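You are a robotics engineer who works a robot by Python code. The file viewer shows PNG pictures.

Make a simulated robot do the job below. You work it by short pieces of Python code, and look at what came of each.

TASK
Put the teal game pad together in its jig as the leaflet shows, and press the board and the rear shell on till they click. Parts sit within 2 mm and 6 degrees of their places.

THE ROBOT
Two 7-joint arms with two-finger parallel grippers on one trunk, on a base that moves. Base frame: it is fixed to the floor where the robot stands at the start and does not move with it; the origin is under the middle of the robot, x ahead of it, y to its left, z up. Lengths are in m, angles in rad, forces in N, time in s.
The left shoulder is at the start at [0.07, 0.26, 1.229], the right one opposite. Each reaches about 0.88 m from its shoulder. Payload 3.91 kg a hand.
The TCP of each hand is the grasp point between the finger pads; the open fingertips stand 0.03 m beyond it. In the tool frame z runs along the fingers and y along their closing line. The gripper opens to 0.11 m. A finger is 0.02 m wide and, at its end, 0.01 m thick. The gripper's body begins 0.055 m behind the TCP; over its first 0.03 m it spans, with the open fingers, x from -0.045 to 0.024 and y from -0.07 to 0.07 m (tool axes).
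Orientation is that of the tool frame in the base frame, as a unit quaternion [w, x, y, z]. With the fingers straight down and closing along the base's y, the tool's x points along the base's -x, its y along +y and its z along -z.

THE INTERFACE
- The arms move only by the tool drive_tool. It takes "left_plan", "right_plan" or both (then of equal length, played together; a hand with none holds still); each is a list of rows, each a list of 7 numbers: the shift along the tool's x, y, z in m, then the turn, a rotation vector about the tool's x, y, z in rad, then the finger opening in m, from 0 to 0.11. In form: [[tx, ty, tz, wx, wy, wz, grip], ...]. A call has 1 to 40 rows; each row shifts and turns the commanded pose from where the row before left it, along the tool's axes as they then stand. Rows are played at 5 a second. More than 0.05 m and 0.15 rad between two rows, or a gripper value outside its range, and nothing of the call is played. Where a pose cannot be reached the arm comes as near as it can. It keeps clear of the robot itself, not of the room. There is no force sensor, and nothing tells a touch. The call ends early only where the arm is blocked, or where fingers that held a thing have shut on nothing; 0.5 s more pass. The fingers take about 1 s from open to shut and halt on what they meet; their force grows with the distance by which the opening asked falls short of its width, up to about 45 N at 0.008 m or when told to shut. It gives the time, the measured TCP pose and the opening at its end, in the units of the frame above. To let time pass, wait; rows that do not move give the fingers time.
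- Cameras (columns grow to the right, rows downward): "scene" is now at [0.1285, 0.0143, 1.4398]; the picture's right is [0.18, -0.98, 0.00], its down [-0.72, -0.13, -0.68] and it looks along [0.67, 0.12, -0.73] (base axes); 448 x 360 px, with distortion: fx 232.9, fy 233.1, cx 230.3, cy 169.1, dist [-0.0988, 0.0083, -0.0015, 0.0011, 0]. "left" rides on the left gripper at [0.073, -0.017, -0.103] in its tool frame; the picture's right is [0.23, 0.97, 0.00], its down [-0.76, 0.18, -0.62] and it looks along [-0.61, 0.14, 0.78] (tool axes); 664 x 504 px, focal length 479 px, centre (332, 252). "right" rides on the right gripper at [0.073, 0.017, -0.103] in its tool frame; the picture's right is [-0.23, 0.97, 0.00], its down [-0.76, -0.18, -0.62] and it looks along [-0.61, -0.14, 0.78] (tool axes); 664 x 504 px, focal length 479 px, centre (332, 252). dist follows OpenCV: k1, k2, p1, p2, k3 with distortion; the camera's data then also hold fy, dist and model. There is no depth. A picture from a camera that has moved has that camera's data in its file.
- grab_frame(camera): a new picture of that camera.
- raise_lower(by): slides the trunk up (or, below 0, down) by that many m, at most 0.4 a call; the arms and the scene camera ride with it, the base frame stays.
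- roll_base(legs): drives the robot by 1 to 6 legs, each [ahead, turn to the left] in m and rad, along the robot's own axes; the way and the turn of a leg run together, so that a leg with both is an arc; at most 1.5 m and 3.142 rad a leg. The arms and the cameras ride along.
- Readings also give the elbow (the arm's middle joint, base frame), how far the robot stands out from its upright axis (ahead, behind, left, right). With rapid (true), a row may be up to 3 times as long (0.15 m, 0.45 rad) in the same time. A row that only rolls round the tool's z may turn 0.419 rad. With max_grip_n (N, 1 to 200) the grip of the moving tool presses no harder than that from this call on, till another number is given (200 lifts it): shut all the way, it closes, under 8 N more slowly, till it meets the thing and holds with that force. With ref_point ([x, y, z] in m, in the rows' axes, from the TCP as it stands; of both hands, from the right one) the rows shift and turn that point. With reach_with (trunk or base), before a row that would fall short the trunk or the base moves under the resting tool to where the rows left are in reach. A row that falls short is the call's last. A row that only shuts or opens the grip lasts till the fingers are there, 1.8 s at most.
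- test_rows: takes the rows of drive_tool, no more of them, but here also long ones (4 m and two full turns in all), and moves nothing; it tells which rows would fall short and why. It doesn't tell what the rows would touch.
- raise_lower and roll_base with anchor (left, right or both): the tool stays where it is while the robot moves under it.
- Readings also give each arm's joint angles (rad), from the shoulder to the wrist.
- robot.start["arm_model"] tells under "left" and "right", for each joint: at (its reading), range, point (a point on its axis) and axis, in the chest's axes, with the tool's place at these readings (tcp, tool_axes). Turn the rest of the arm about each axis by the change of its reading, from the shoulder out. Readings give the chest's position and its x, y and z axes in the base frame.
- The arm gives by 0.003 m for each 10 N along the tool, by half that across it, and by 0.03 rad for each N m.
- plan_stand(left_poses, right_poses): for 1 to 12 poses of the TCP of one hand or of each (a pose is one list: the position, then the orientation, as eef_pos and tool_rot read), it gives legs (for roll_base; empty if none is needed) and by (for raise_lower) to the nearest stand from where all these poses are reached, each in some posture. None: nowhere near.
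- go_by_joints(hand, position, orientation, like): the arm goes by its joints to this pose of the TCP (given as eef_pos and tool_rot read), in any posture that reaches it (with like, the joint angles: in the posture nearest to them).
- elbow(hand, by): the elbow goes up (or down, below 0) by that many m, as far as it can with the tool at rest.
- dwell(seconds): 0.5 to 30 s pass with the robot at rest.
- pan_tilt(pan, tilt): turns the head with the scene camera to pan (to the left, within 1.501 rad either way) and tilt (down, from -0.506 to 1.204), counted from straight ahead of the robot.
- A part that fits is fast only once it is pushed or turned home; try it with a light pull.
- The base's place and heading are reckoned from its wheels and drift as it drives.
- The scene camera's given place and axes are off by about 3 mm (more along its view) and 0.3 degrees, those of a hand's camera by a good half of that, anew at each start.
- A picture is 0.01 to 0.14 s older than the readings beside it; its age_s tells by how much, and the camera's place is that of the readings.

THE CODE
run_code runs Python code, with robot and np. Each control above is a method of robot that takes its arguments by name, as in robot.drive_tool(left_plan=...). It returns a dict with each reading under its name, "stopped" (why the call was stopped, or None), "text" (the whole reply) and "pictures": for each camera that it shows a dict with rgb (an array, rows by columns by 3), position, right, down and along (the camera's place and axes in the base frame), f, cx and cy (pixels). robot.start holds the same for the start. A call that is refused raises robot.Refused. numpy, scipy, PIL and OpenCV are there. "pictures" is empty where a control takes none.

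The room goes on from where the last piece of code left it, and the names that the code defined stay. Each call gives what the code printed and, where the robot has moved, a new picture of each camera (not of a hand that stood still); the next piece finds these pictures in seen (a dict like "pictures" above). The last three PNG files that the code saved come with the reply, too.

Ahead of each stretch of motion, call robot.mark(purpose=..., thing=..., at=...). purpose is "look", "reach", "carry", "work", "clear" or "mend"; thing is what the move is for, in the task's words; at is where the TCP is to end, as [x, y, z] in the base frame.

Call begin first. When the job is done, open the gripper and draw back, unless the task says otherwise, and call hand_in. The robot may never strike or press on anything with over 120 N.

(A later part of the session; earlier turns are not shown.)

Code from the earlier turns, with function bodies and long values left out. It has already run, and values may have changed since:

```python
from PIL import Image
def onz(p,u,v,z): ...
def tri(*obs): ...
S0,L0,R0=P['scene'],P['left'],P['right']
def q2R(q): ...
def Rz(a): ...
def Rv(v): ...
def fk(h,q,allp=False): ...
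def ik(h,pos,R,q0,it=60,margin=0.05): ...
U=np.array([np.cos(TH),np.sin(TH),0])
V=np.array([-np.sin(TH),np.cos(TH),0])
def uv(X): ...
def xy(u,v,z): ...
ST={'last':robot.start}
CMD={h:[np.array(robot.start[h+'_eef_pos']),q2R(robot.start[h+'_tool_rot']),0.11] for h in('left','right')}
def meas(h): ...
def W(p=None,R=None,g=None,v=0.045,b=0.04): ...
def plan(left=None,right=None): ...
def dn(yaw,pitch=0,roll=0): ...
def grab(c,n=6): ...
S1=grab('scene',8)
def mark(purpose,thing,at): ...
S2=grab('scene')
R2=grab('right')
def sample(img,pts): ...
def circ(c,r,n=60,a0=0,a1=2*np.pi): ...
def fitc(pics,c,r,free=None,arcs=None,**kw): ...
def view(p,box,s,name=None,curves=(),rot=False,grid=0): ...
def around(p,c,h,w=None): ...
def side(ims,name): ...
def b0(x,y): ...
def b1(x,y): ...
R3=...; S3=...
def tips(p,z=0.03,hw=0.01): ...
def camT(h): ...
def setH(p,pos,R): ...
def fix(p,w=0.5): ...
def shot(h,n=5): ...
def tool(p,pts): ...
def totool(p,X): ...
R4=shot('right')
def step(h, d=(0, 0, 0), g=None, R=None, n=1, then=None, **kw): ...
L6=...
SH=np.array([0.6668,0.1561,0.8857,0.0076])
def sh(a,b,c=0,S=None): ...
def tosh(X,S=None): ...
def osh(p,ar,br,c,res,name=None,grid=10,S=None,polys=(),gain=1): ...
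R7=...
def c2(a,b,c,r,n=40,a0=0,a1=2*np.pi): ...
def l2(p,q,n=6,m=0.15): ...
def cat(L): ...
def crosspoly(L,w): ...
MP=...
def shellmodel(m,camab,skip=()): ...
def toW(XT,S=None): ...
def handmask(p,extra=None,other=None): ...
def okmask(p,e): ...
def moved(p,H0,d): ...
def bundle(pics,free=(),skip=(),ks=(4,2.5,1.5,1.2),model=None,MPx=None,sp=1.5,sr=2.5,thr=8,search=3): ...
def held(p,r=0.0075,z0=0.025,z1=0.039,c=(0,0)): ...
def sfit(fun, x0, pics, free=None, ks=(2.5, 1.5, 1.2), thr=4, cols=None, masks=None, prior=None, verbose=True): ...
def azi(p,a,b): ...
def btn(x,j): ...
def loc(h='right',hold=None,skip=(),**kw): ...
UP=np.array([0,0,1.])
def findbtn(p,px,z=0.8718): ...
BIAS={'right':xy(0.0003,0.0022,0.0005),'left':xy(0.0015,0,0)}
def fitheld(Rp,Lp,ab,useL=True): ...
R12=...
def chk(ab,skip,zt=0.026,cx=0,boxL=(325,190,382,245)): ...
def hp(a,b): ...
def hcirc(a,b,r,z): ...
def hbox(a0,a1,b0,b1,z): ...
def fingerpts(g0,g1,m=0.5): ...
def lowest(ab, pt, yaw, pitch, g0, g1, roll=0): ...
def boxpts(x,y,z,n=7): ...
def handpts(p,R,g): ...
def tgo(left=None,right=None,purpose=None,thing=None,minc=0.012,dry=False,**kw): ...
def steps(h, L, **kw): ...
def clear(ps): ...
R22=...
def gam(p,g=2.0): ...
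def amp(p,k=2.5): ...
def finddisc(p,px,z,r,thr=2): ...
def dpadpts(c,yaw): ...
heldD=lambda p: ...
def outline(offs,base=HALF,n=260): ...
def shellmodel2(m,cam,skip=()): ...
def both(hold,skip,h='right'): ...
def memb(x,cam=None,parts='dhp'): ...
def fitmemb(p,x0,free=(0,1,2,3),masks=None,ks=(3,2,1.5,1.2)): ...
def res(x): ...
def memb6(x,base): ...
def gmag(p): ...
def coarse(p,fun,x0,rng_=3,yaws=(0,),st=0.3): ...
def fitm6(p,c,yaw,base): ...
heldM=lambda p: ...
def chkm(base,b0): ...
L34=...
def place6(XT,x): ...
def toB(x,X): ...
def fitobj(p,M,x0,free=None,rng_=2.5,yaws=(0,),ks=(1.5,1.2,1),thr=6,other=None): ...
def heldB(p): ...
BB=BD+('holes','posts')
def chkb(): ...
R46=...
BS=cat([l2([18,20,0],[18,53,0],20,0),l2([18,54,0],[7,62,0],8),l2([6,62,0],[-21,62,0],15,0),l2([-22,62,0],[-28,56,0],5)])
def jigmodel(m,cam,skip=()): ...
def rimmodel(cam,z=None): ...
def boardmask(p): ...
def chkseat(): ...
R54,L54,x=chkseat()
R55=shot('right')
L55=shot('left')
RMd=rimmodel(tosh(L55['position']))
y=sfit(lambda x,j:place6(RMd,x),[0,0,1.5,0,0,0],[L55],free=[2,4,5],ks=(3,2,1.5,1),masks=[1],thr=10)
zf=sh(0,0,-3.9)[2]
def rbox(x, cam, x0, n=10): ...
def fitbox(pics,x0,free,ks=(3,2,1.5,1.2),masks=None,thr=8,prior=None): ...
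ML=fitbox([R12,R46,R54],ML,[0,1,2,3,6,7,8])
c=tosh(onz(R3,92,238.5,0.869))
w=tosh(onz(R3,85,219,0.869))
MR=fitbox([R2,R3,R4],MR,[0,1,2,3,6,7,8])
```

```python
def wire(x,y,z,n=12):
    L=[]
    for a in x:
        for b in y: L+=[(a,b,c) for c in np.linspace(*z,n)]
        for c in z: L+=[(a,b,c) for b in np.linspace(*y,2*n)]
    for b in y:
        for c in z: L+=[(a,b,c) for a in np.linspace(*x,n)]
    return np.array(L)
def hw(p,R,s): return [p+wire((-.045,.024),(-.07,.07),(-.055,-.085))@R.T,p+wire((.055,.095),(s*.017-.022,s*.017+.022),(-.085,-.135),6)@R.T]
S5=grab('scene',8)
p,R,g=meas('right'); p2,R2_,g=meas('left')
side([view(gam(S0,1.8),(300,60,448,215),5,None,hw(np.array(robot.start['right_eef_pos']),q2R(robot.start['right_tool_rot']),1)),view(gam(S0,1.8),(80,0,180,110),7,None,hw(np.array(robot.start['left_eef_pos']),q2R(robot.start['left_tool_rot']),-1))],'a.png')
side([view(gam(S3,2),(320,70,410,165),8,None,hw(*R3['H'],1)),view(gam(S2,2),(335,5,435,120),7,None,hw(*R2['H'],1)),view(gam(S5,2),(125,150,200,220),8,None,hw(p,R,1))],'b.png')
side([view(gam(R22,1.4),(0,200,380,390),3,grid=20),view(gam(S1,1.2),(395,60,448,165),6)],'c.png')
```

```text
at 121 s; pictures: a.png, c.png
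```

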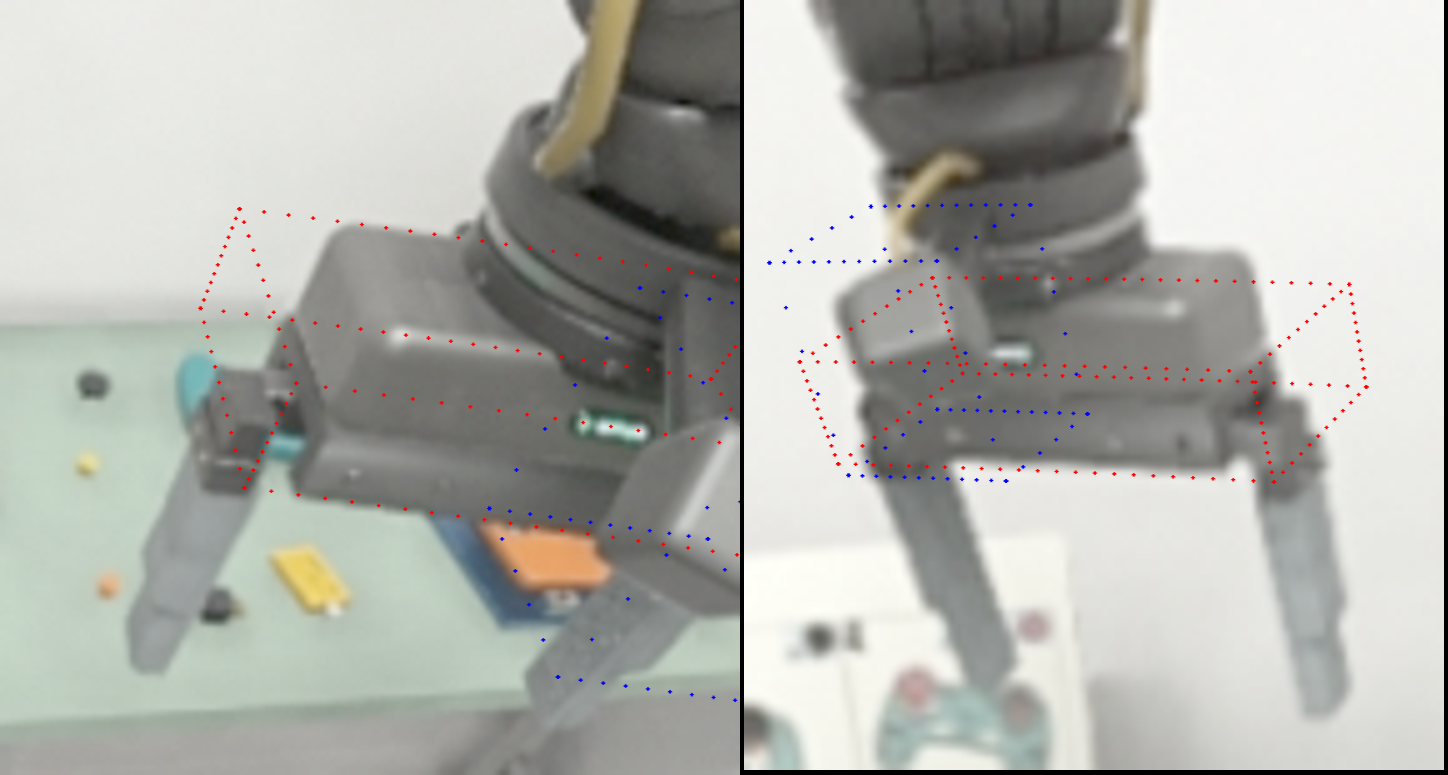

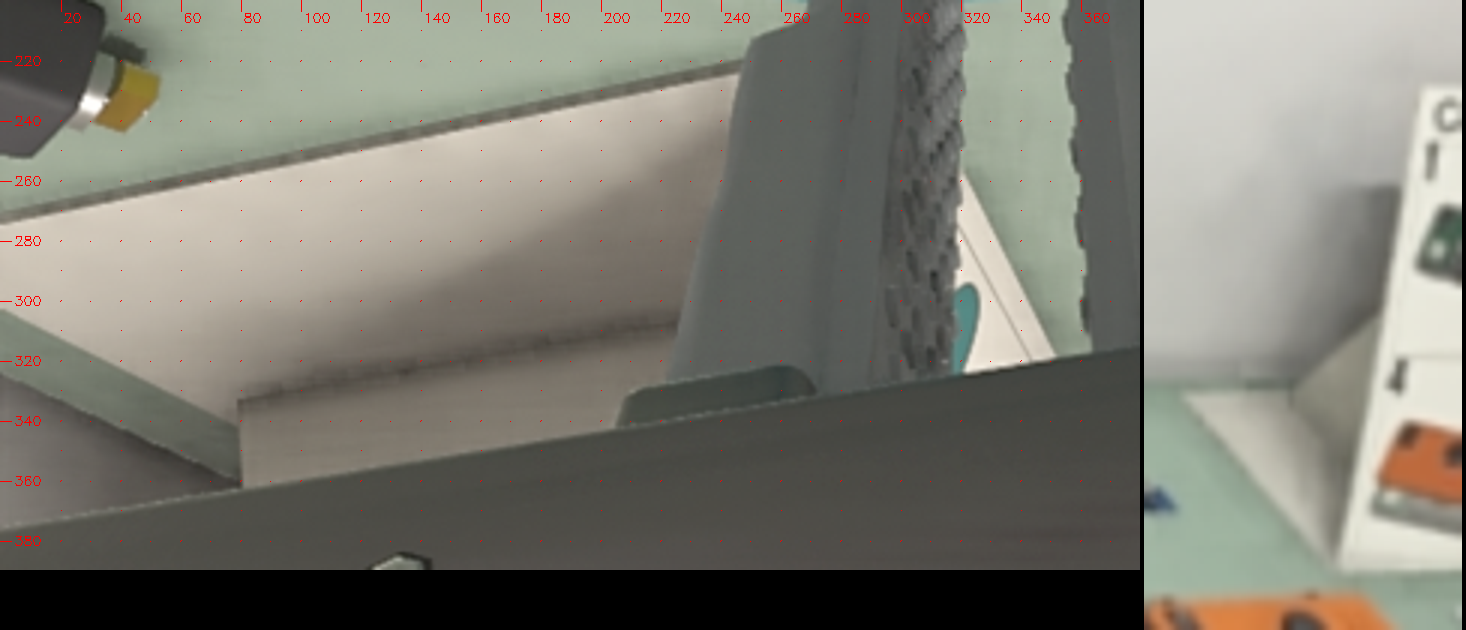

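```python
HB=np.vstack([boxpts((-.045,.024),(-.062,.062),(-.055,-.1)),boxpts((.03,.1),(-.038,.038),(-.09,-.135)),
   [(0.045*np.cos(t),0.045*np.sin(t),z) for t in np.linspace(0,6.28,24) for z in np.linspace(-.1,-.16,5)],
   [(0.055*np.cos(t),0.055*np.sin(t),z) for t in np.linspace(0,6.28,24) for z in np.linspace(-.16,-.22,5)]])
def dleaf(X):
    u=X@U;v=X@V;z=X[...,2]; fr=-(u-0.682)*0.855+(z-0.86)*0.518
    return np.sqrt(np.maximum(np.abs(fr+0.005)-0.008,0)**2+np.maximum(0.275-v,0)**2+np.maximum(z-1.135,0)**2)
def clear(ps):
    w=l=l2_=t=9
    for p,R,g in ps:
        X=handpts(p,R,g); u=X@U;v=X@V;z=X[:,2]
        w=min(w,(0.912-u).min()); t=min(t,z.min()-0.8595); front=-(u-0.682)*0.855+(z-0.86)*0.518
        l=min(l,dleaf(X).min()); l2_=min(l2_,np.maximum(np.maximum(front,v+0.805),z-1.135).min())
    return 'wall %.3f leaflet %.3f other leaflet %.3f table %.3f'%(w,l,l2_,t),min(w,l,l2_)
def armchk(h,p,R):
    r=ST['last']; cp=np.array(r['chest position']); ca=np.array(r['chest axes']).T
    q,e=ik(h,ca.T@(p-cp),ca.T@R,r[h+'_joint angles'],it=100,margin=0.01); pts=fk(h,q,True)[2]@ca.T+cp
    print('ik',round(e,4),q); print([(i+1,np.round(uv(pts[i]),3).tolist(),round(float(dleaf(pts[i])),3)) for i in(3,4,5)])
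gm_=np.array([0,0,0.033])
for pit in (0.2,0.25,0.3):
    Rm_=dn(ML[3]+SH[3],pit); tg=sh(*ML[:3])-Rm_@gm_; armchk('right',tg,Rm_)
    tgo(None,[W(CMD['right'][0]+0.03*UP,b=0.02),W(tg+0.05*UP,Rm_,0.036,b=0.025),W(tg,v=0.02)],dry=True)
side([view(gam(S3,2),(320,70,410,165),7,None,hw(*R3['H'],1)),view(gam(S2,2),(335,5,435,120),6,None,hw(*R2['H'],1))],'d.png')
```

```text
ik 0.0 [ 1.445  -0.35   -2.3806  0.4844 -0.8359  0.7109  0.9711]
[(4, [0.655, 0.009, 1.232], 0.354), (5, [0.785, 0.186, 1.15], 0.108), (6, [0.829, 0.192, 1.087], 0.083)]
right wall 0.007 leaflet 0.016 other leaflet 0.858 table 0.010
NOT MOVED: 9 every row is in reach
ik 0.0002 [ 1.452  -0.3016 -2.3198  0.541  -0.8115  0.6793  0.9642]
[(4, [0.666, -0.003, 1.235], 0.36), (5, [0.794, 0.173, 1.15], 0.115), (6, [0.834, 0.183, 1.084], 0.092)]
right wall 0.003 leaflet 0.021 other leaflet 0.858 table 0.009
NOT MOVED: 9 every row is in reach
ik 0.0001 [ 1.4527 -0.2588 -2.2755  0.5839 -0.7821  0.6633  0.9599]
[(4, [0.676, -0.015, 1.235], 0.365), (5, [0.802, 0.161, 1.148], 0.123), (6, [0.84, 0.173, 1.081], 0.102)]
right wall -0.000 leaflet 0.026 other leaflet 0.858 table 0.009
NOT MOVED: 9 every row is in reach
at 121 s; pictures: scene, d.png
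```

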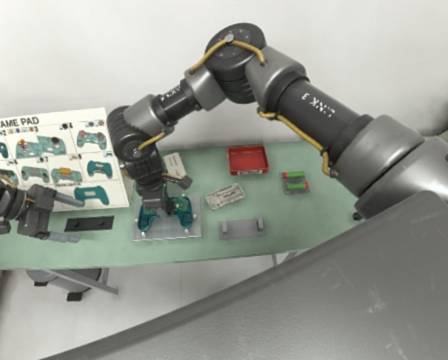

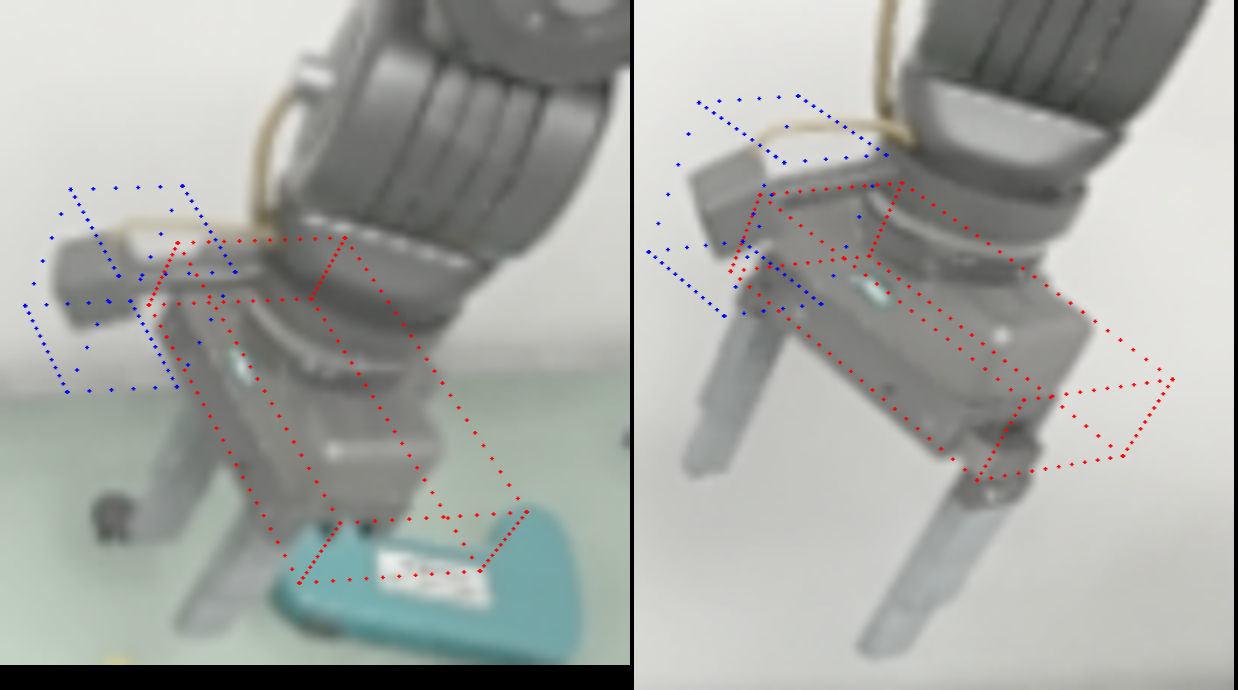

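```python
HB=np.vstack([boxpts((-.045,.024),(-.062,.062),(-.055,-.1)),boxpts((.03,.1),(-.008,.04),(-.09,-.135)),
   [(0.045*np.cos(t),0.045*np.sin(t),z) for t in np.linspace(0,6.28,24) for z in np.linspace(-.1,-.16,5)],
   [(0.055*np.cos(t),0.055*np.sin(t),z) for t in np.linspace(0,6.28,24) for z in np.linspace(-.16,-.22,5)]])
pit=0.25; Rm_=dn(ML[3]+SH[3],pit); gm_=np.array([0.0015,0,0.0322])
tg=sh(ML[0]-0.5,ML[1]-0.3,-16.2)-Rm_@gm_+0.012*UP-BIAS['right']
if tgo(None,[W(CMD['right'][0]+0.03*UP,b=0.02,v=0.03),W(tg+0.04*UP-0.018*V-0.004*U,Rm_,0.036,b=0.022),W(tg,v=0.018)],'reach','left motor'):
    R56=shot('right'); handmask(R56); L56=loc('left',boardmask,skip=BB,model=shellmodel2)
    view(gam(R56,1.5),(250,70,420,230),6,'a.png',[toW(rbox(ML,tosh(R56['position']),ML))],grid=10)
```

```text
right wall 0.021 leaflet 0.032 other leaflet 0.858 table 0.022
t 122.8 rows 9
right uvz [0.8111 0.2252 0.913 ] err mm [1.11 2.37 0.43] rot err [-0.0006 -0.0016 -0.0047] g 0.0362 q [1.492, -0.279, -2.297, 0.611, -0.813, 0.656, 0.99]
right cam-cmd [0.69 0.7  1.97] [-0.3 -3.  -2.9] tcp-cmd [1.11 2.37 0.43]
left cam-cmd [0.6  0.13 0.48] [-1.3  1.7  1.9] tcp-cmd [-0.2   1.42  0.55]
left d [ 1.2   0.71 -0.12] [ 0.4 -1.  -2.3] n 228 tip in shell [-63.46 209.29  69.49]
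med 0.35 {}
at 123 s; pictures: scene, right, a.png
```

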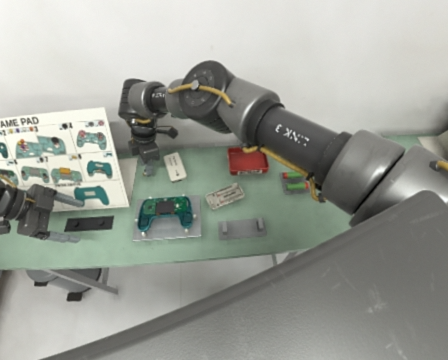

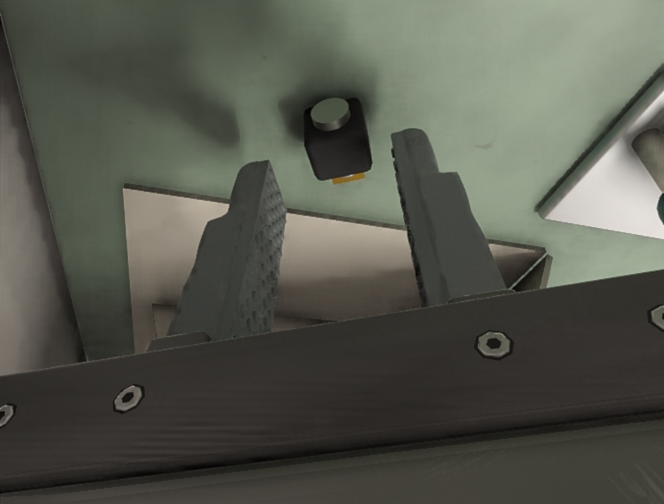

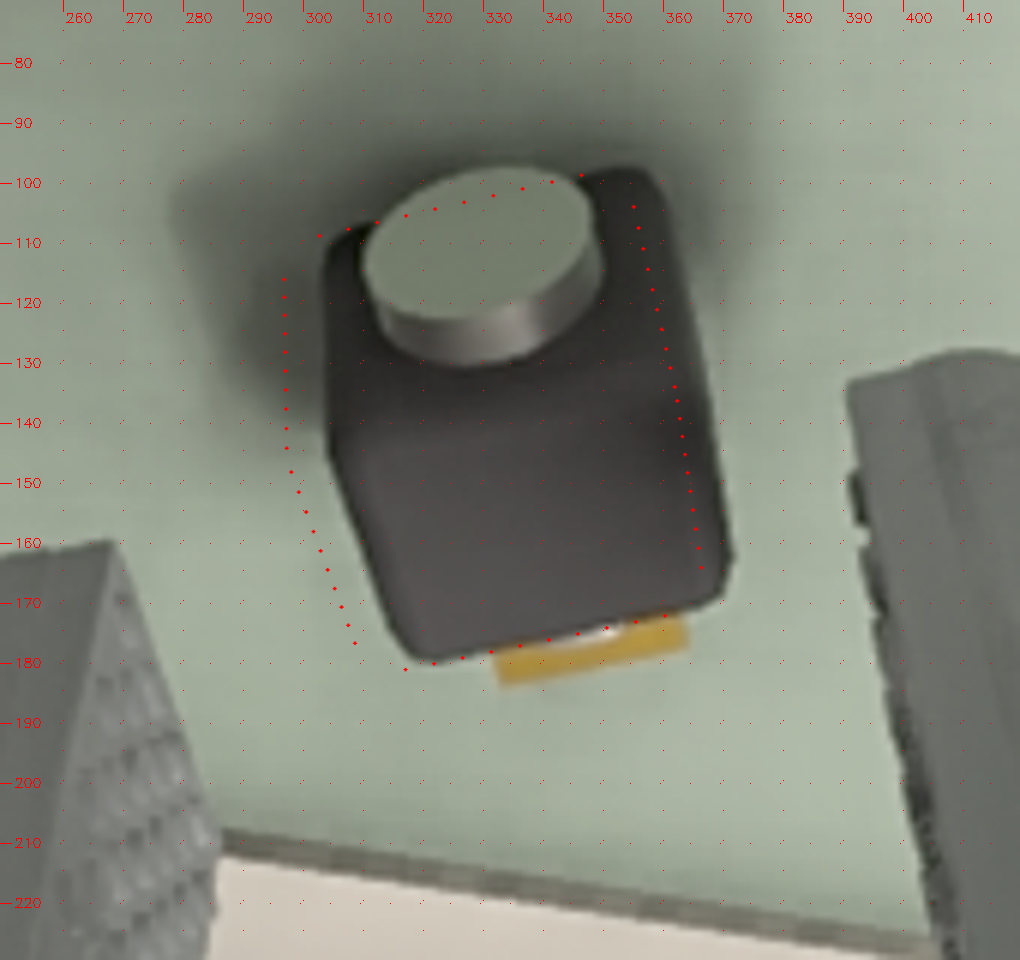

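```python
def findbox(p,x0,free,rng_=3,yaws=(0,),**kw):
    x0=np.array(x0,float); cam=tosh(p['position']); x=coarse(p,lambda x:rbox(x,cam,x0),x0,rng_,yaws,0.25)
    x=fitbox([p],x,free,ks=(2,1.5,1.2),masks=[1],**kw); print('tool',totool(p,sh(*x[:3]))*1000,np.degrees(x[3:6])); return x
M0=ML.copy(); M0[2]=-16.2; M0[6:]=[9,9.85,9.85,2.5]
findbox(R56,M0,[0,1,3,6,7]); findbox(R56,M0,[0,1,2,3]); x=findbox(R56,M0,[0,1,3]); XM=x
d=uv(sh(*x[:3])-tool(R56,gm_)[0]); print(d)
if np.linalg.norm(d[:2])<0.004 and abs(d[2]+0.0125)<0.002:
    step('right',d,g=0.031,R=Rz(x[3]-ML[3]+0.004)@CMD['right'][1],n=3,then=0.0,max_grip_n=20)
    R57=shot('right');handmask(R57); x=findbox(R57,np.r_[tosh(tool(R57,gm_)[0]),x[3:]],[0,1,3],rng_=1.5); XM2=x
    side([view(gam(R56,1.5),(270,70,400,230),5,None,[toW(rbox(XM,tosh(R56['position']),XM))]),view(gam(R57,1.5),(270,70,400,230),5,None,[toW(rbox(x,tosh(R57['position']),x))])],'a.png')
```

```text
fit [139.94  71.97 -16.2    2.07   0.     0.     8.94   9.86   9.85   2.5 ] n [54] mad 0.10
tool [ 4.6653  1.8613 44.4861] [118.7851   0.       0.    ]
fit [139.93  72.02 -16.29   2.07   0.     0.     9.     9.85   9.85   2.5 ] n [54] mad 0.11
tool [ 4.6351  1.8512 44.5829] [118.8402   0.       0.    ]
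fit [139.95  71.94 -16.2    2.07   0.     0.     9.     9.85   9.85   2.5 ] n [55] mad 0.10
tool [ 4.6963  1.8658 44.4782] [118.7989   0.       0.    ]
[-0.0016 -0.001  -0.0127]
t 125.2
right uvz [0.8093 0.224  0.9007] err mm [0.87 2.11 0.82] rot err [-0.001   0.0008 -0.0015] g 0.0191 q [1.461, -0.293, -2.321, 0.571, -0.798, 0.67, 0.986]
right cam-cmd [2.85 2.38 1.56] [-0.6  1.  -3.1] tcp-cmd [0.87 2.11 0.82]
fit [140.64  73.02 -16.2    2.07   0.     0.     9.     9.85   9.85   2.5 ] n [15] mad 0.04
tool [ 1.0943 -0.0401 32.3035] [118.7899   0.       0.    ]
at 125 s; pictures: scene, right, a.png
```

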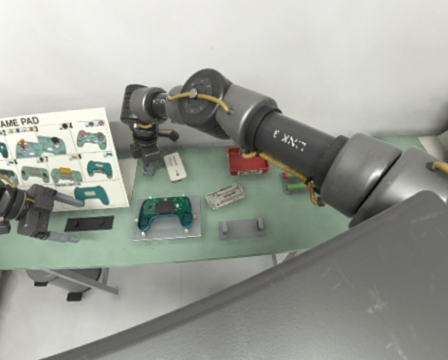

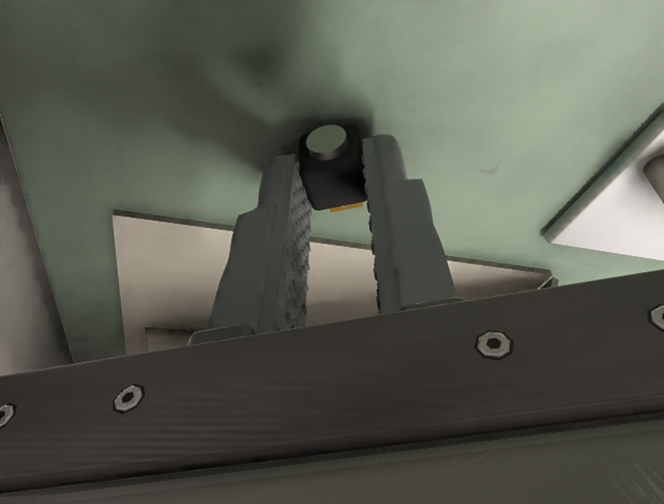

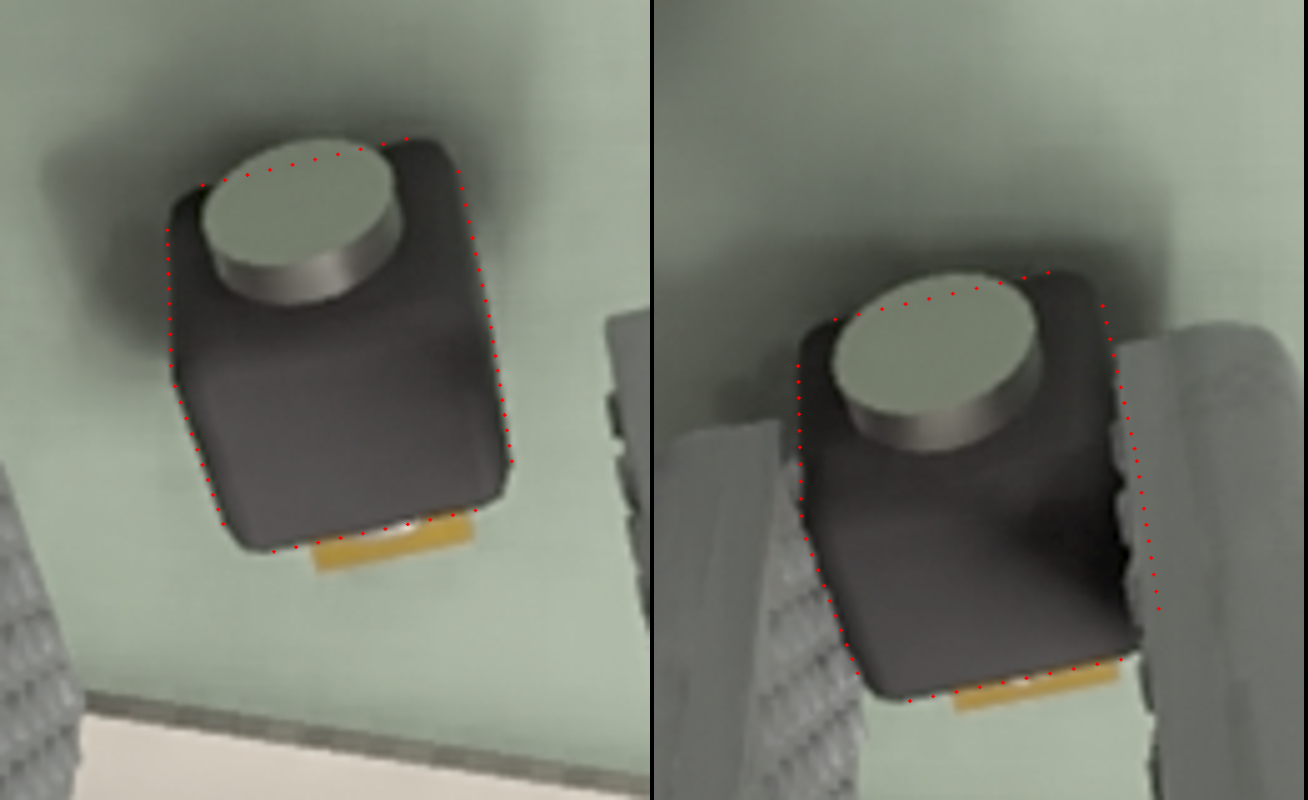

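```python
import inspect
print(CMD['right'], uv(CMD['right'][0]), XM2, ML, MR, M0, gm_, BIAS)
```

```text
[array([0.7397, 0.3944, 0.8999]), array([[ 0.6506, -0.741 , -0.1661],
       [-0.718 , -0.6715,  0.1833],
       [-0.2474,  0.    , -0.9689]]), 0.0] [0.8084 0.2219 0.8999] [140.643   73.0159 -16.2017   2.0733   0.       0.       9.       9.85     9.85     2.5   ] [141.3434  73.8684 -17.3966   2.0777   0.       0.       8.8517   9.9934   9.6973   2.    ] [ -81.0999 -565.2473  -16.0735   -1.7523    0.        0.        8.8695    9.8214    9.7039    2.    ] [141.3434  73.8684 -16.2      2.0777   0.       0.       9.       9.85     9.85     2.5   ] [0.0015 0.     0.0322] {'right': array([-0.0002,  0.0022,  0.0005]), 'left': array([0.0015, 0.0003, 0.    ])}
at 125 s; pictures: none, as the robot has not moved
```

```python
A=shot('right'); B=shot('left'); Image.fromarray(A['rgb']).save('a.png'); Image.fromarray(B['rgb']).save('b.png'); Image.fromarray(grab('scene')['rgb']).resize((896,720)).save('c.png')
print(BB)
```

```text
right cam-cmd [2.85 2.38 1.56] [-0.6  1.  -3.1] tcp-cmd [0.87 2.11 0.82]
left cam-cmd [0.48 0.06 0.48] [-1.3  1.7  1.9] tcp-cmd [-0.32  1.34  0.55]
('yel', 'ora', 'whi', 'pur', 'cross', 'holes', 'posts')
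at 125 s; pictures: a.png, b.png, c.png
```

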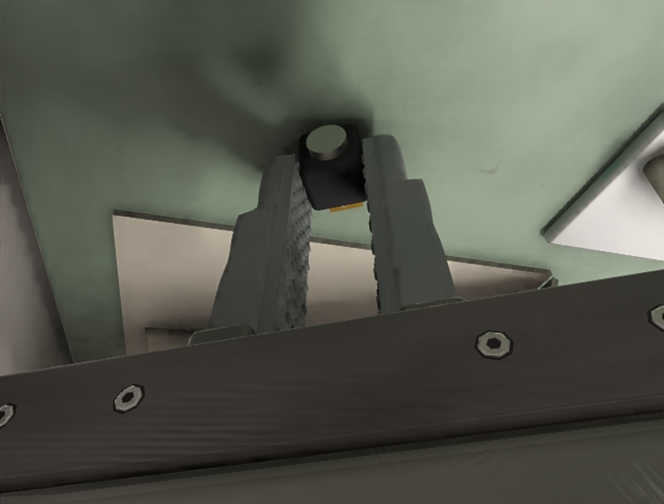

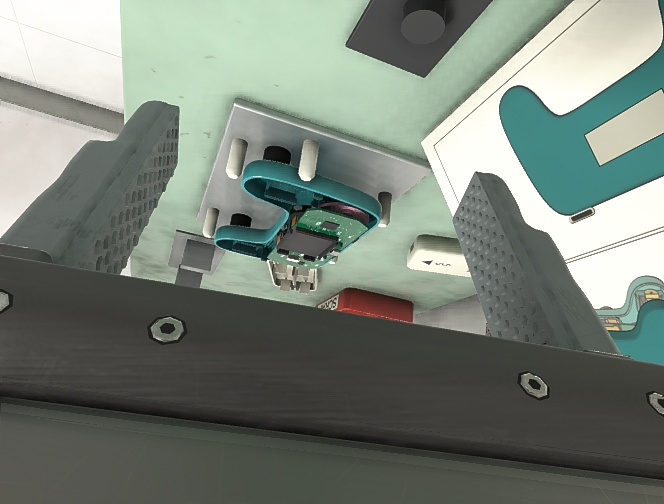

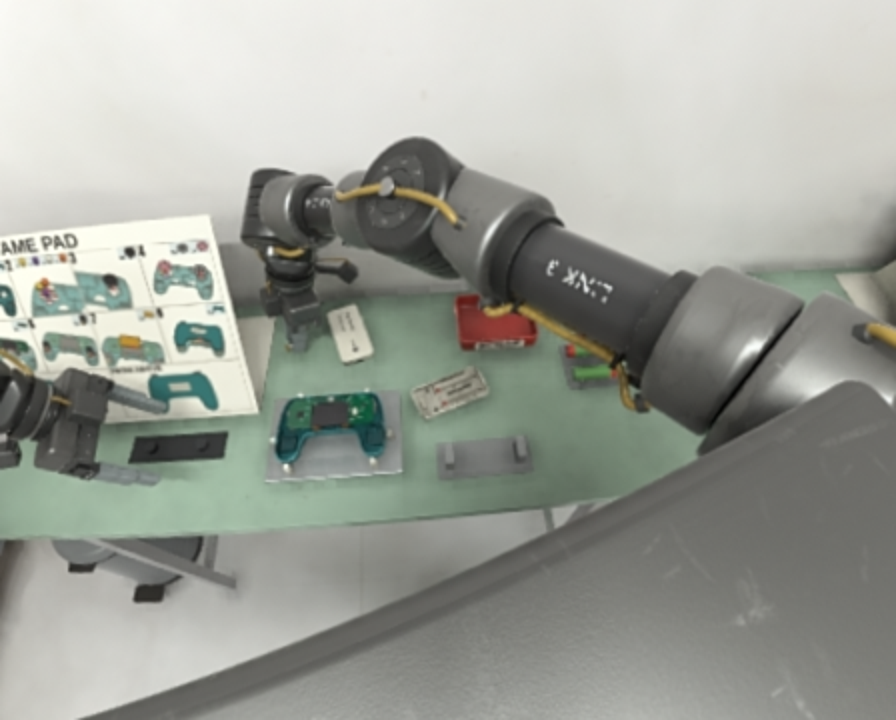

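```python
p0,R0_,g0=CMD['right']
Rm_=Rz(np.pi-XM2[3])@R0_
gm2=np.array([0.0011,0,0.0323])
tg=sh(-46,61,27)-Rm_@gm2-BIAS['right']
print(uv(tg))
wps=[W(p0+xy(-0.006,-0.008,0.03),R0_,0.0,b=0.02),W(xy(0.73,0.185,0.972),Rz(0.5)@R0_,0.0),W(tg+xy(0.004,-0.002,0.022),Rm_,0.0,b=0.015),W(tg,Rm_,0.0,v=0.015)]
tgo(None,wps,dry=True)
```

```text
[0.627  0.2146 0.9438]
right wall 0.025 leaflet 0.013 other leaflet 0.883 table 0.024
NOT MOVED: 12 every row is in reach
at 125 s; pictures: scene
```

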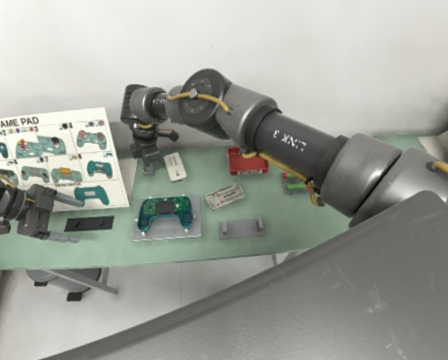

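```python
ps,pl=plan(None,wps)
for q in ps['right']: print(uv(q[0]),clear([q])[0])
print(clear([(tg-UP*0.017,Rm_,0.03)]))
```

```text
[0.8054 0.2179 0.9148] wall 0.025 leaflet 0.034 other leaflet 0.890 table 0.024
[0.7914 0.2096 0.9358] wall 0.036 leaflet 0.025 other leaflet 0.884 table 0.045
[0.7729 0.2021 0.947 ] wall 0.047 leaflet 0.013 other leaflet 0.883 table 0.056
[0.7543 0.1951 0.9574] wall 0.055 leaflet 0.014 other leaflet 0.884 table 0.066
[0.7349 0.1914 0.965 ] wall 0.065 leaflet 0.031 other leaflet 0.890 table 0.074
[0.7144 0.1914 0.9691] wall 0.078 leaflet 0.039 other leaflet 0.902 table 0.078
[0.6928 0.1954 0.9696] wall 0.094 leaflet 0.040 other leaflet 0.919 table 0.079
[0.6706 0.2016 0.9683] wall 0.112 leaflet 0.050 other leaflet 0.936 table 0.077
[0.6484 0.2078 0.9669] wall 0.133 leaflet 0.070 other leaflet 0.947 table 0.076
[0.6296 0.2133 0.9572] wall 0.152 leaflet 0.057 other leaflet 0.956 table 0.066
[0.6278 0.2142 0.9482] wall 0.153 leaflet 0.055 other leaflet 0.957 table 0.057
[0.627  0.2146 0.9438] wall 0.154 leaflet 0.054 other leaflet 0.957 table 0.053
('wall 0.154 leaflet 0.052 other leaflet 0.957 table 0.036', np.float64(0.051794347849287256))
at 125 s; pictures: none, as the robot has not moved
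```

```python
wps=[W(p0+xy(-0.006,-0.016,0.032),R0_,0.0,b=0.02),W(xy(0.745,0.17,0.968),Rz(0.4)@R0_,0.0),W(tg+xy(0.004,-0.002,0.02),Rm_,0.0,b=0.015),W(tg,Rm_,0.0,v=0.015)]
r=tgo(None,wps,'carry','motor',minc=0.02)
def motorhull(p,g=gm2): return tool(p,[[g[0]+x,g[1]+y,g[2]+z] for x in(-.02,.014) for y in(-.011,.011) for z in(-.013,.013)])
if r:
    R58,L58=both(motorhull,BB)
    side([view(R58,(200,30,460,260),3),view(L58,(200,130,395,290),4,rot=True)],'a.png')
```

```text
right wall 0.025 leaflet 0.026 other leaflet 0.868 table 0.023
t 128.3 rows 12
right uvz [0.6282 0.2153 0.9442] err mm [1.25 0.63 0.43] rot err [ 0.0049 -0.0003 -0.0021] g 0.0191 q [1.648, -0.278, -2.115, 1.276, -0.949, 0.461, 0.36]
right cam-cmd [1.12 1.02 1.45] [ 5.2 -0.3 -1.8] tcp-cmd [1.25 0.63 0.43]
right d [-0.57  1.29  0.08] [ 1.  -0.4  1.2] n 94 tip in shell [-46.16  61.09  30.02]
med 0.33 {}
left cam-cmd [0.22 0.21 0.51] [-1.5  1.5  2. ] tcp-cmd [-0.59  1.51  0.55]
left d [0.36 1.28 0.03] [-0.5 -2.7  1.6] n 243 tip in shell [-64.57 209.94  69.67]
med 0.53 {}
at 128 s; pictures: scene, right, a.png
```

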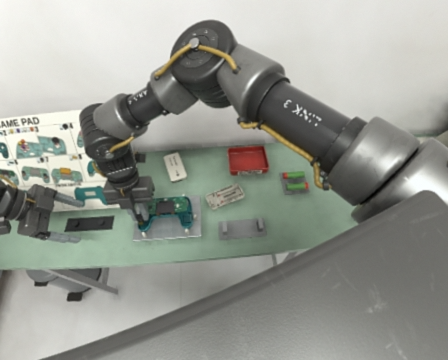

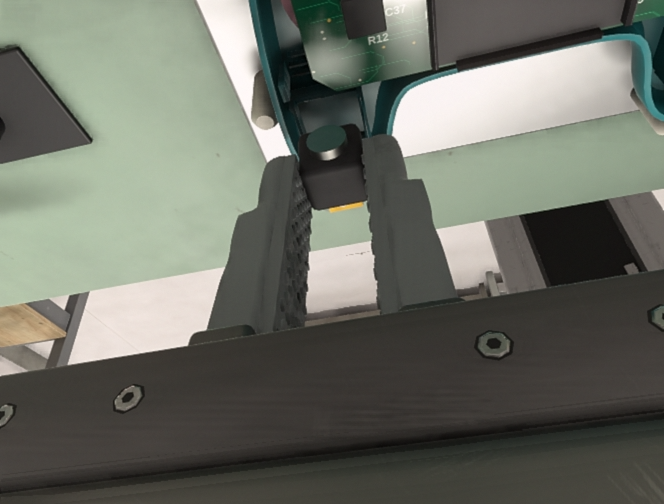

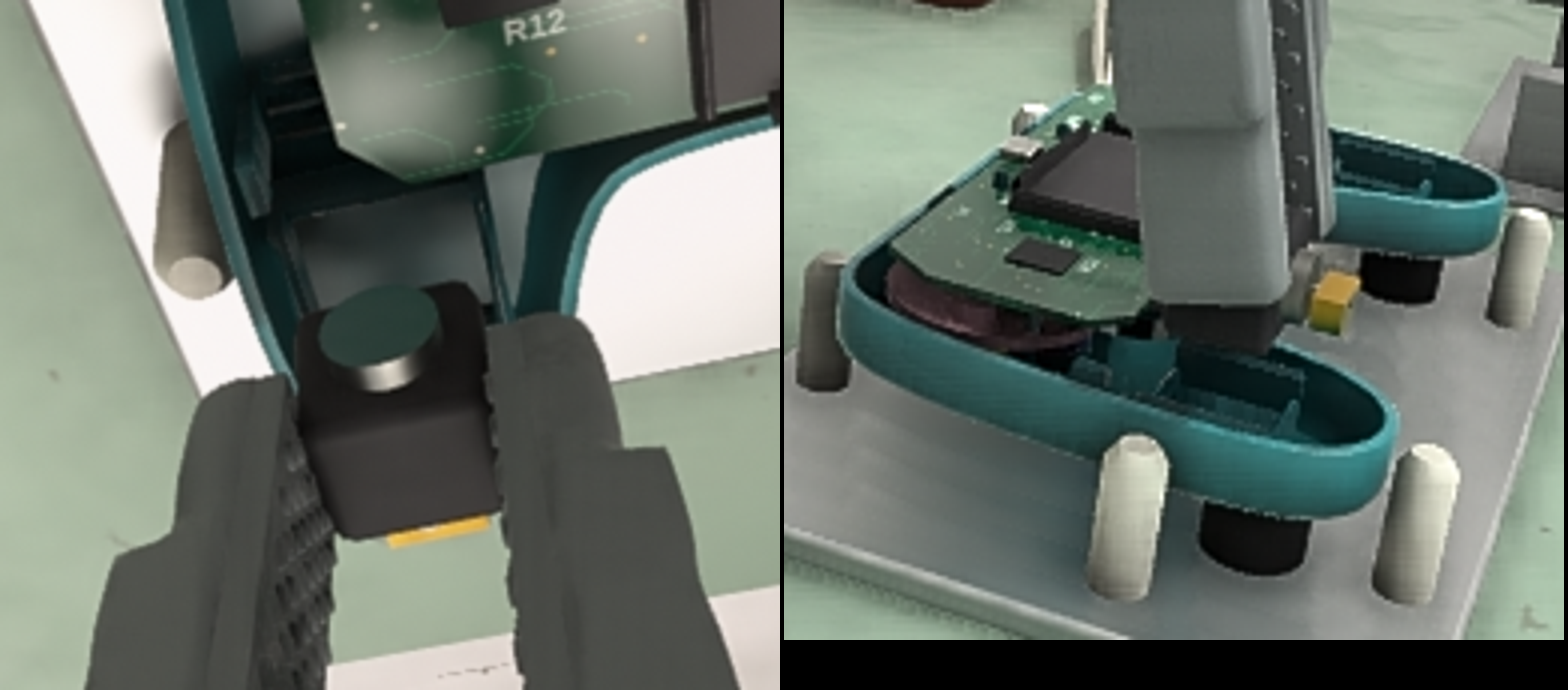

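```python
xm=np.r_[tosh(tool(R58,gm2)[0]),np.pi,0,0,M0[6:]]
print(xm)
xm1=findbox(R58,xm,[0,1,3],rng_=1.5)
def cradle(s=1):
    b0=61*s
    return cat([l2([-56.5,b0+k*11.2,8.3],[-35.5,b0+k*11.2,8.3],12,0) for k in(1,-1)]+[l2([-46+k*10.2,b0-10,3],[-46+k*10.2,b0+10,3],12,0) for k in(1,-1)])
def mview(A,B,x,s=1,bl=(230,150,330,230),name='a.png'):
    ims=[]
    for p,box,sc,rot in((A,(260,70,420,230),5,False),(B,bl,8,True)):
        q=dict(p); q['rgb']=np.clip(255*(p['rgb']/255.)**0.6,0,255).astype(np.uint8)
        ims.append(view(q,box,sc,curves=[toW(rbox(x,tosh(p['position']),x)),toW(cradle(s))],rot=rot))
    side(ims,name)
mview(R58,L58,xm1,bl=(230,165,330,245))
```

```text
[-45.6642  61.1108  27.5159   3.1416   0.       0.       9.       9.85     9.85     2.5   ]
code63:12: RuntimeWarning: Mean of empty slice.
  s=sample(g,proj(p,X+sh(a,b)-sh(0,0))).mean()
Traceback (most recent call last):
  File "code89", line 21, in fitbox
    return sfit(lambda x,j:rbox(x,cams[j],x0),x0,pics,free=free,ks=ks,masks=masks,thr=thr,prior=prior)
  File "code29", line 9, in sfit
    e,n,ok=edges(p,*toW(fun(x,j)),k,thr,cols[j] if cols else None)
                        ~~~^^^^^
  File "code89", line 21, in <lambda>
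    return sfit(lambda x,j:rbox(x,cams[j],x0),x0,pics,free=free,ks=ks,masks=masks,thr=thr,prior=prior)
                           ~~~~^^^^^^^^^^^^^^
  File "code89", line 9, in rbox
    Rm=Rv([x[4],x[5],0])@Rz(x[3]); h=np.array(x[6:9])-x[9]; cl=(cam-x[:3])@Rm
           ~^^^
IndexError: too many indices for array: array is 0-dimensional, but 1 were indexed
at 128 s; pictures: none, as the robot has not moved
```

```python
handmask(R58); handmask(L58,None,R58)
xm1=findbox(R58,xm,[0,1,3],rng_=1.5)
xm2=fitbox([R58,L58],xm1,[0,1,2,3],masks=[1,1])
def cradle(s=1):
    b0=61*s
    return cat([l2([-56.5,b0+k*11.2,8.3],[-35.5,b0+k*11.2,8.3],12,0) for k in(1,-1)]+[l2([-46+k*10.2,b0-10,3],[-46+k*10.2,b0+10,3],12,0) for k in(1,-1)])
def mview(A,B,x,s=1,bl=(230,150,330,230),name='a.png',br=(260,70,420,230)):
    ims=[]
    for p,box,sc,rot in((A,br,800/(br[2]-br[0]),False),(B,bl,800/(bl[2]-bl[0]),True)):
        q=dict(p); q['rgb']=np.clip(255*(p['rgb']/255.)**0.6,0,255).astype(np.uint8)
        ims.append(view(q,box,sc,curves=[toW(rbox(x,tosh(p['position']),x)),toW(cradle(s))],rot=rot))
    side(ims,name)
mview(R58,L58,xm2,bl=(235,160,335,240))
```

```text
fit [-45.57  61.46  27.52   3.16   0.     0.     9.     9.85   9.85   2.5 ] n [15] mad 0.09
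tool [ 1.1967 -0.3462 32.2775] [180.9895   0.       0.    ]
fit [-44.79  61.28  28.31   3.15   0.     0.     9.     9.85   9.85   2.5 ] n [16, 6] mad 0.11
at 128 s; pictures: a.png
```

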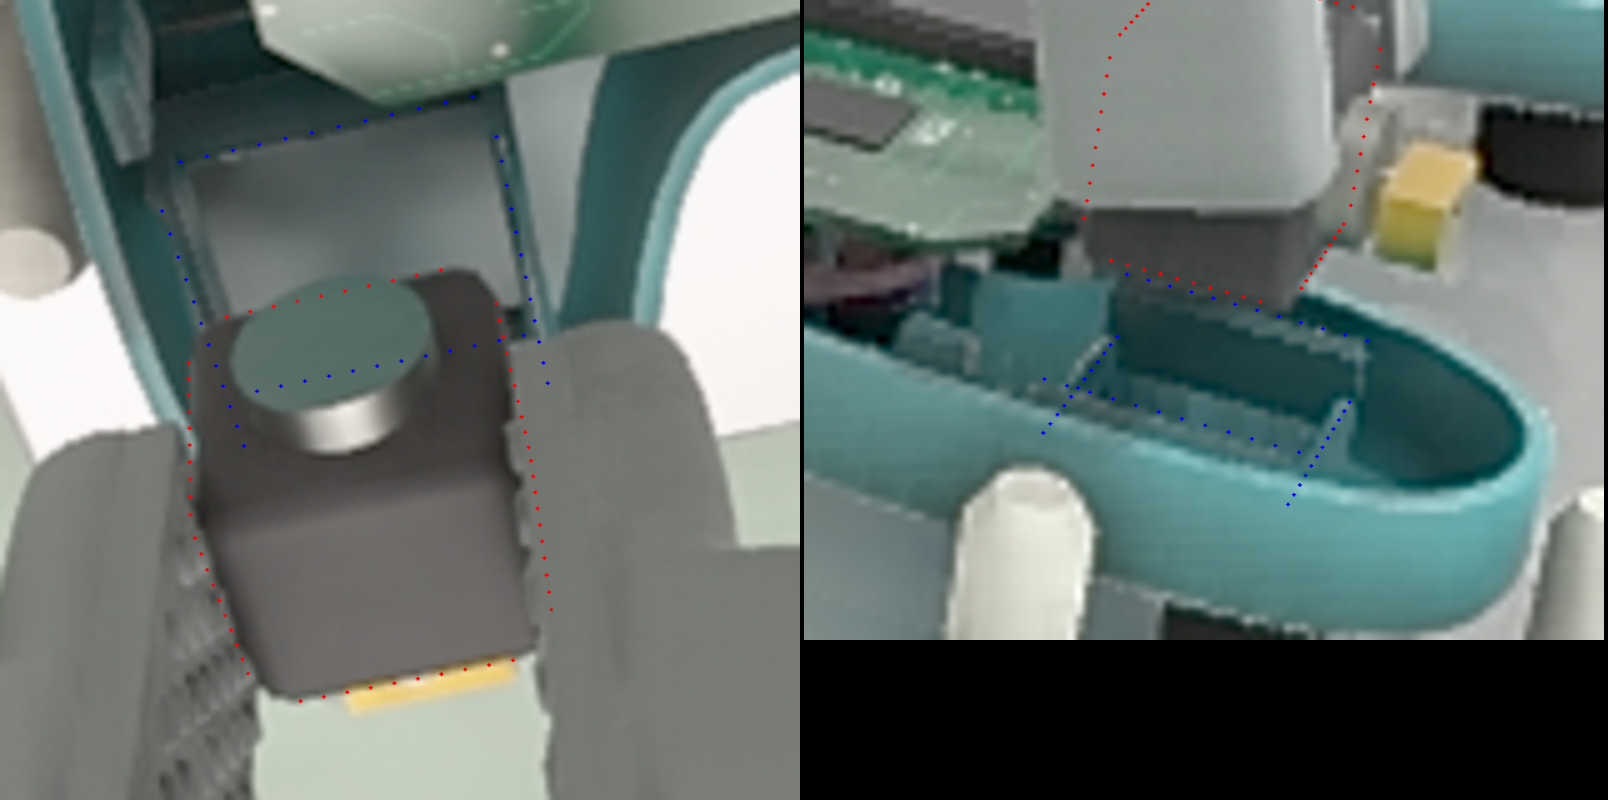

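```python
mark('carry','motor',CMD['right'][0]+xy(-0.0008,-0.0003,-0.0175))
steps('right',[(-0.8,-0.3,-5),(0,0,-5),(0,0,-3.5)])
R59,L59=both(motorhull,BB)
handmask(R59); handmask(L59,None,R59)
xm=np.r_[tosh(tool(R59,gm2)[0]),np.pi,0,0,M0[6:]]
xm1=findbox(R59,xm,[0,1,3],rng_=1)
xm2=fitbox([R59,L59],xm1,[0,1,2,3],masks=[1,1])
mview(R59,L59,xm2,bl=(235,160,335,240))
```

```text
t 129.1
right uvz [0.6264 0.2157 0.9312] err mm [0.2  1.35 0.93] rot err [ 0.0029 -0.0001 -0.0019] g 0.0191 q [1.621, -0.284, -2.131, 1.255, -0.941, 0.45, 0.349]
right cam-cmd [1.43 0.62 2.87] [ 3.2 -0.8 -2.4] tcp-cmd [0.2  1.35 0.93]
right d [0.62 0.97 0.04] [ 1.  -0.1  2.1] n 70 tip in shell [-46.15  60.57  17.43]
med 0.5 {}
left cam-cmd [ 0.55 -0.06  0.56] [-1.1  1.7  1.9] tcp-cmd [-0.34  1.25  0.55]
left d [ 0.56  0.87 -0.14] [-0.1 -2.9  1.3] n 202 tip in shell [-64.08 209.27  69.51]
med 0.55 {}
fit [-45.56  60.96  14.93   3.16   0.     0.     9.     9.85   9.85   2.5 ] n [14] mad 0.12
tool [ 1.1931 -0.3828 32.2779] [180.9062   0.       0.    ]
fit [-47.36  61.42  13.29   3.16   0.     0.     9.     9.85   9.85   2.5 ] n [12, 20] mad 0.11
at 129 s; pictures: scene, right, a.png
```

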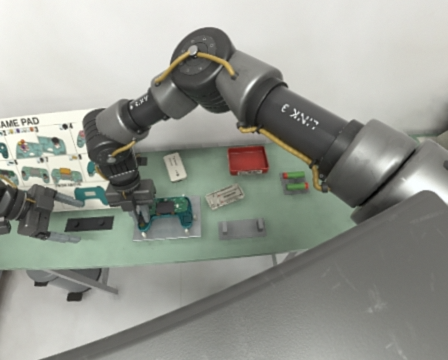

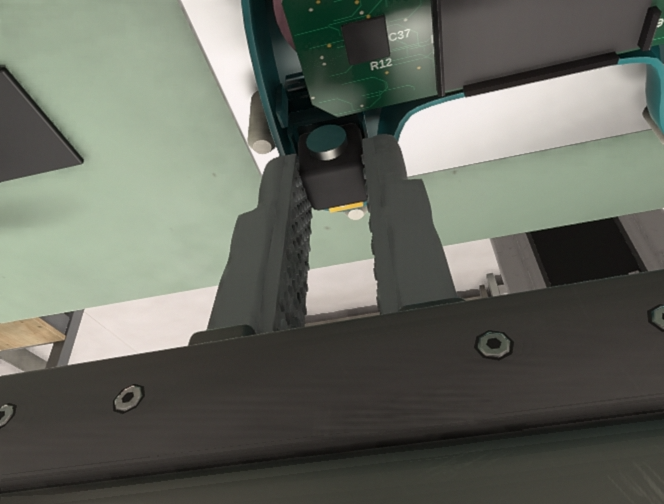

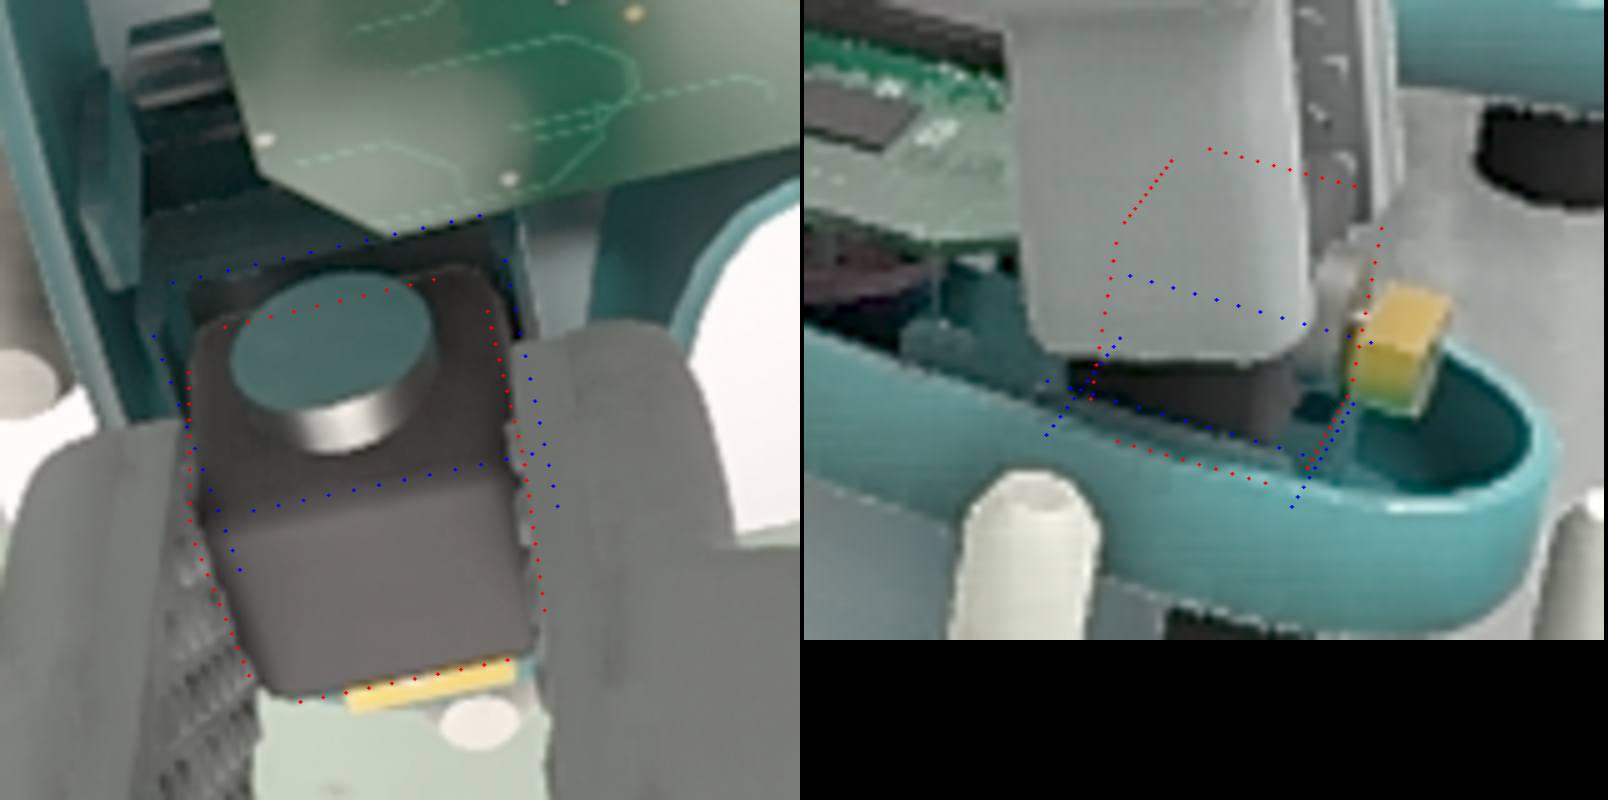

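```python
steps('right',[(-0.4,0,-2.5),(0,0,-2.2)])
R60,L60=both(motorhull,BB)
handmask(R60); handmask(L60,None,R60)
xm=np.r_[tosh(tool(R60,gm2)[0]),np.pi,0,0,M0[6:]]
xm1=findbox(R60,xm,[0,1,3],rng_=1)
mview(R60,L60,xm1,bl=(235,160,335,240))
```

```text
t 129.9
right uvz [0.6274 0.2158 0.9266] err mm [1.64 1.42 1.03] rot err [ 0.0049 -0.0003 -0.0021] g 0.0191 q [1.611, -0.288, -2.138, 1.246, -0.937, 0.447, 0.346]
right cam-cmd [1.07 1.14 2.94] [ 4.4 -0.2  0. ] tcp-cmd [1.64 1.42 1.03]
right d [1.25 0.79 0.19] [-0.5 -0.3 -0.3] n 50 tip in shell [-45.38  60.69  12.97]
med 0.31 {}
left cam-cmd [ 0.56 -0.06  0.57] [-1.2  1.7  1.9] tcp-cmd [-0.34  1.25  0.65]
left d [0.41 0.77 0.  ] [ 0.7 -2.7  1.2] n 194 tip in shell [-64.25 209.19  69.7 ]
med 0.55 {}
fit [-44.85  59.82  10.47   3.14   0.     0.     9.     9.85   9.85   2.5 ] n [13] mad 0.19
tool [ 1.1276  0.8866 32.2892] [180.0993   0.       0.    ]
at 130 s; pictures: scene, right, a.png
```

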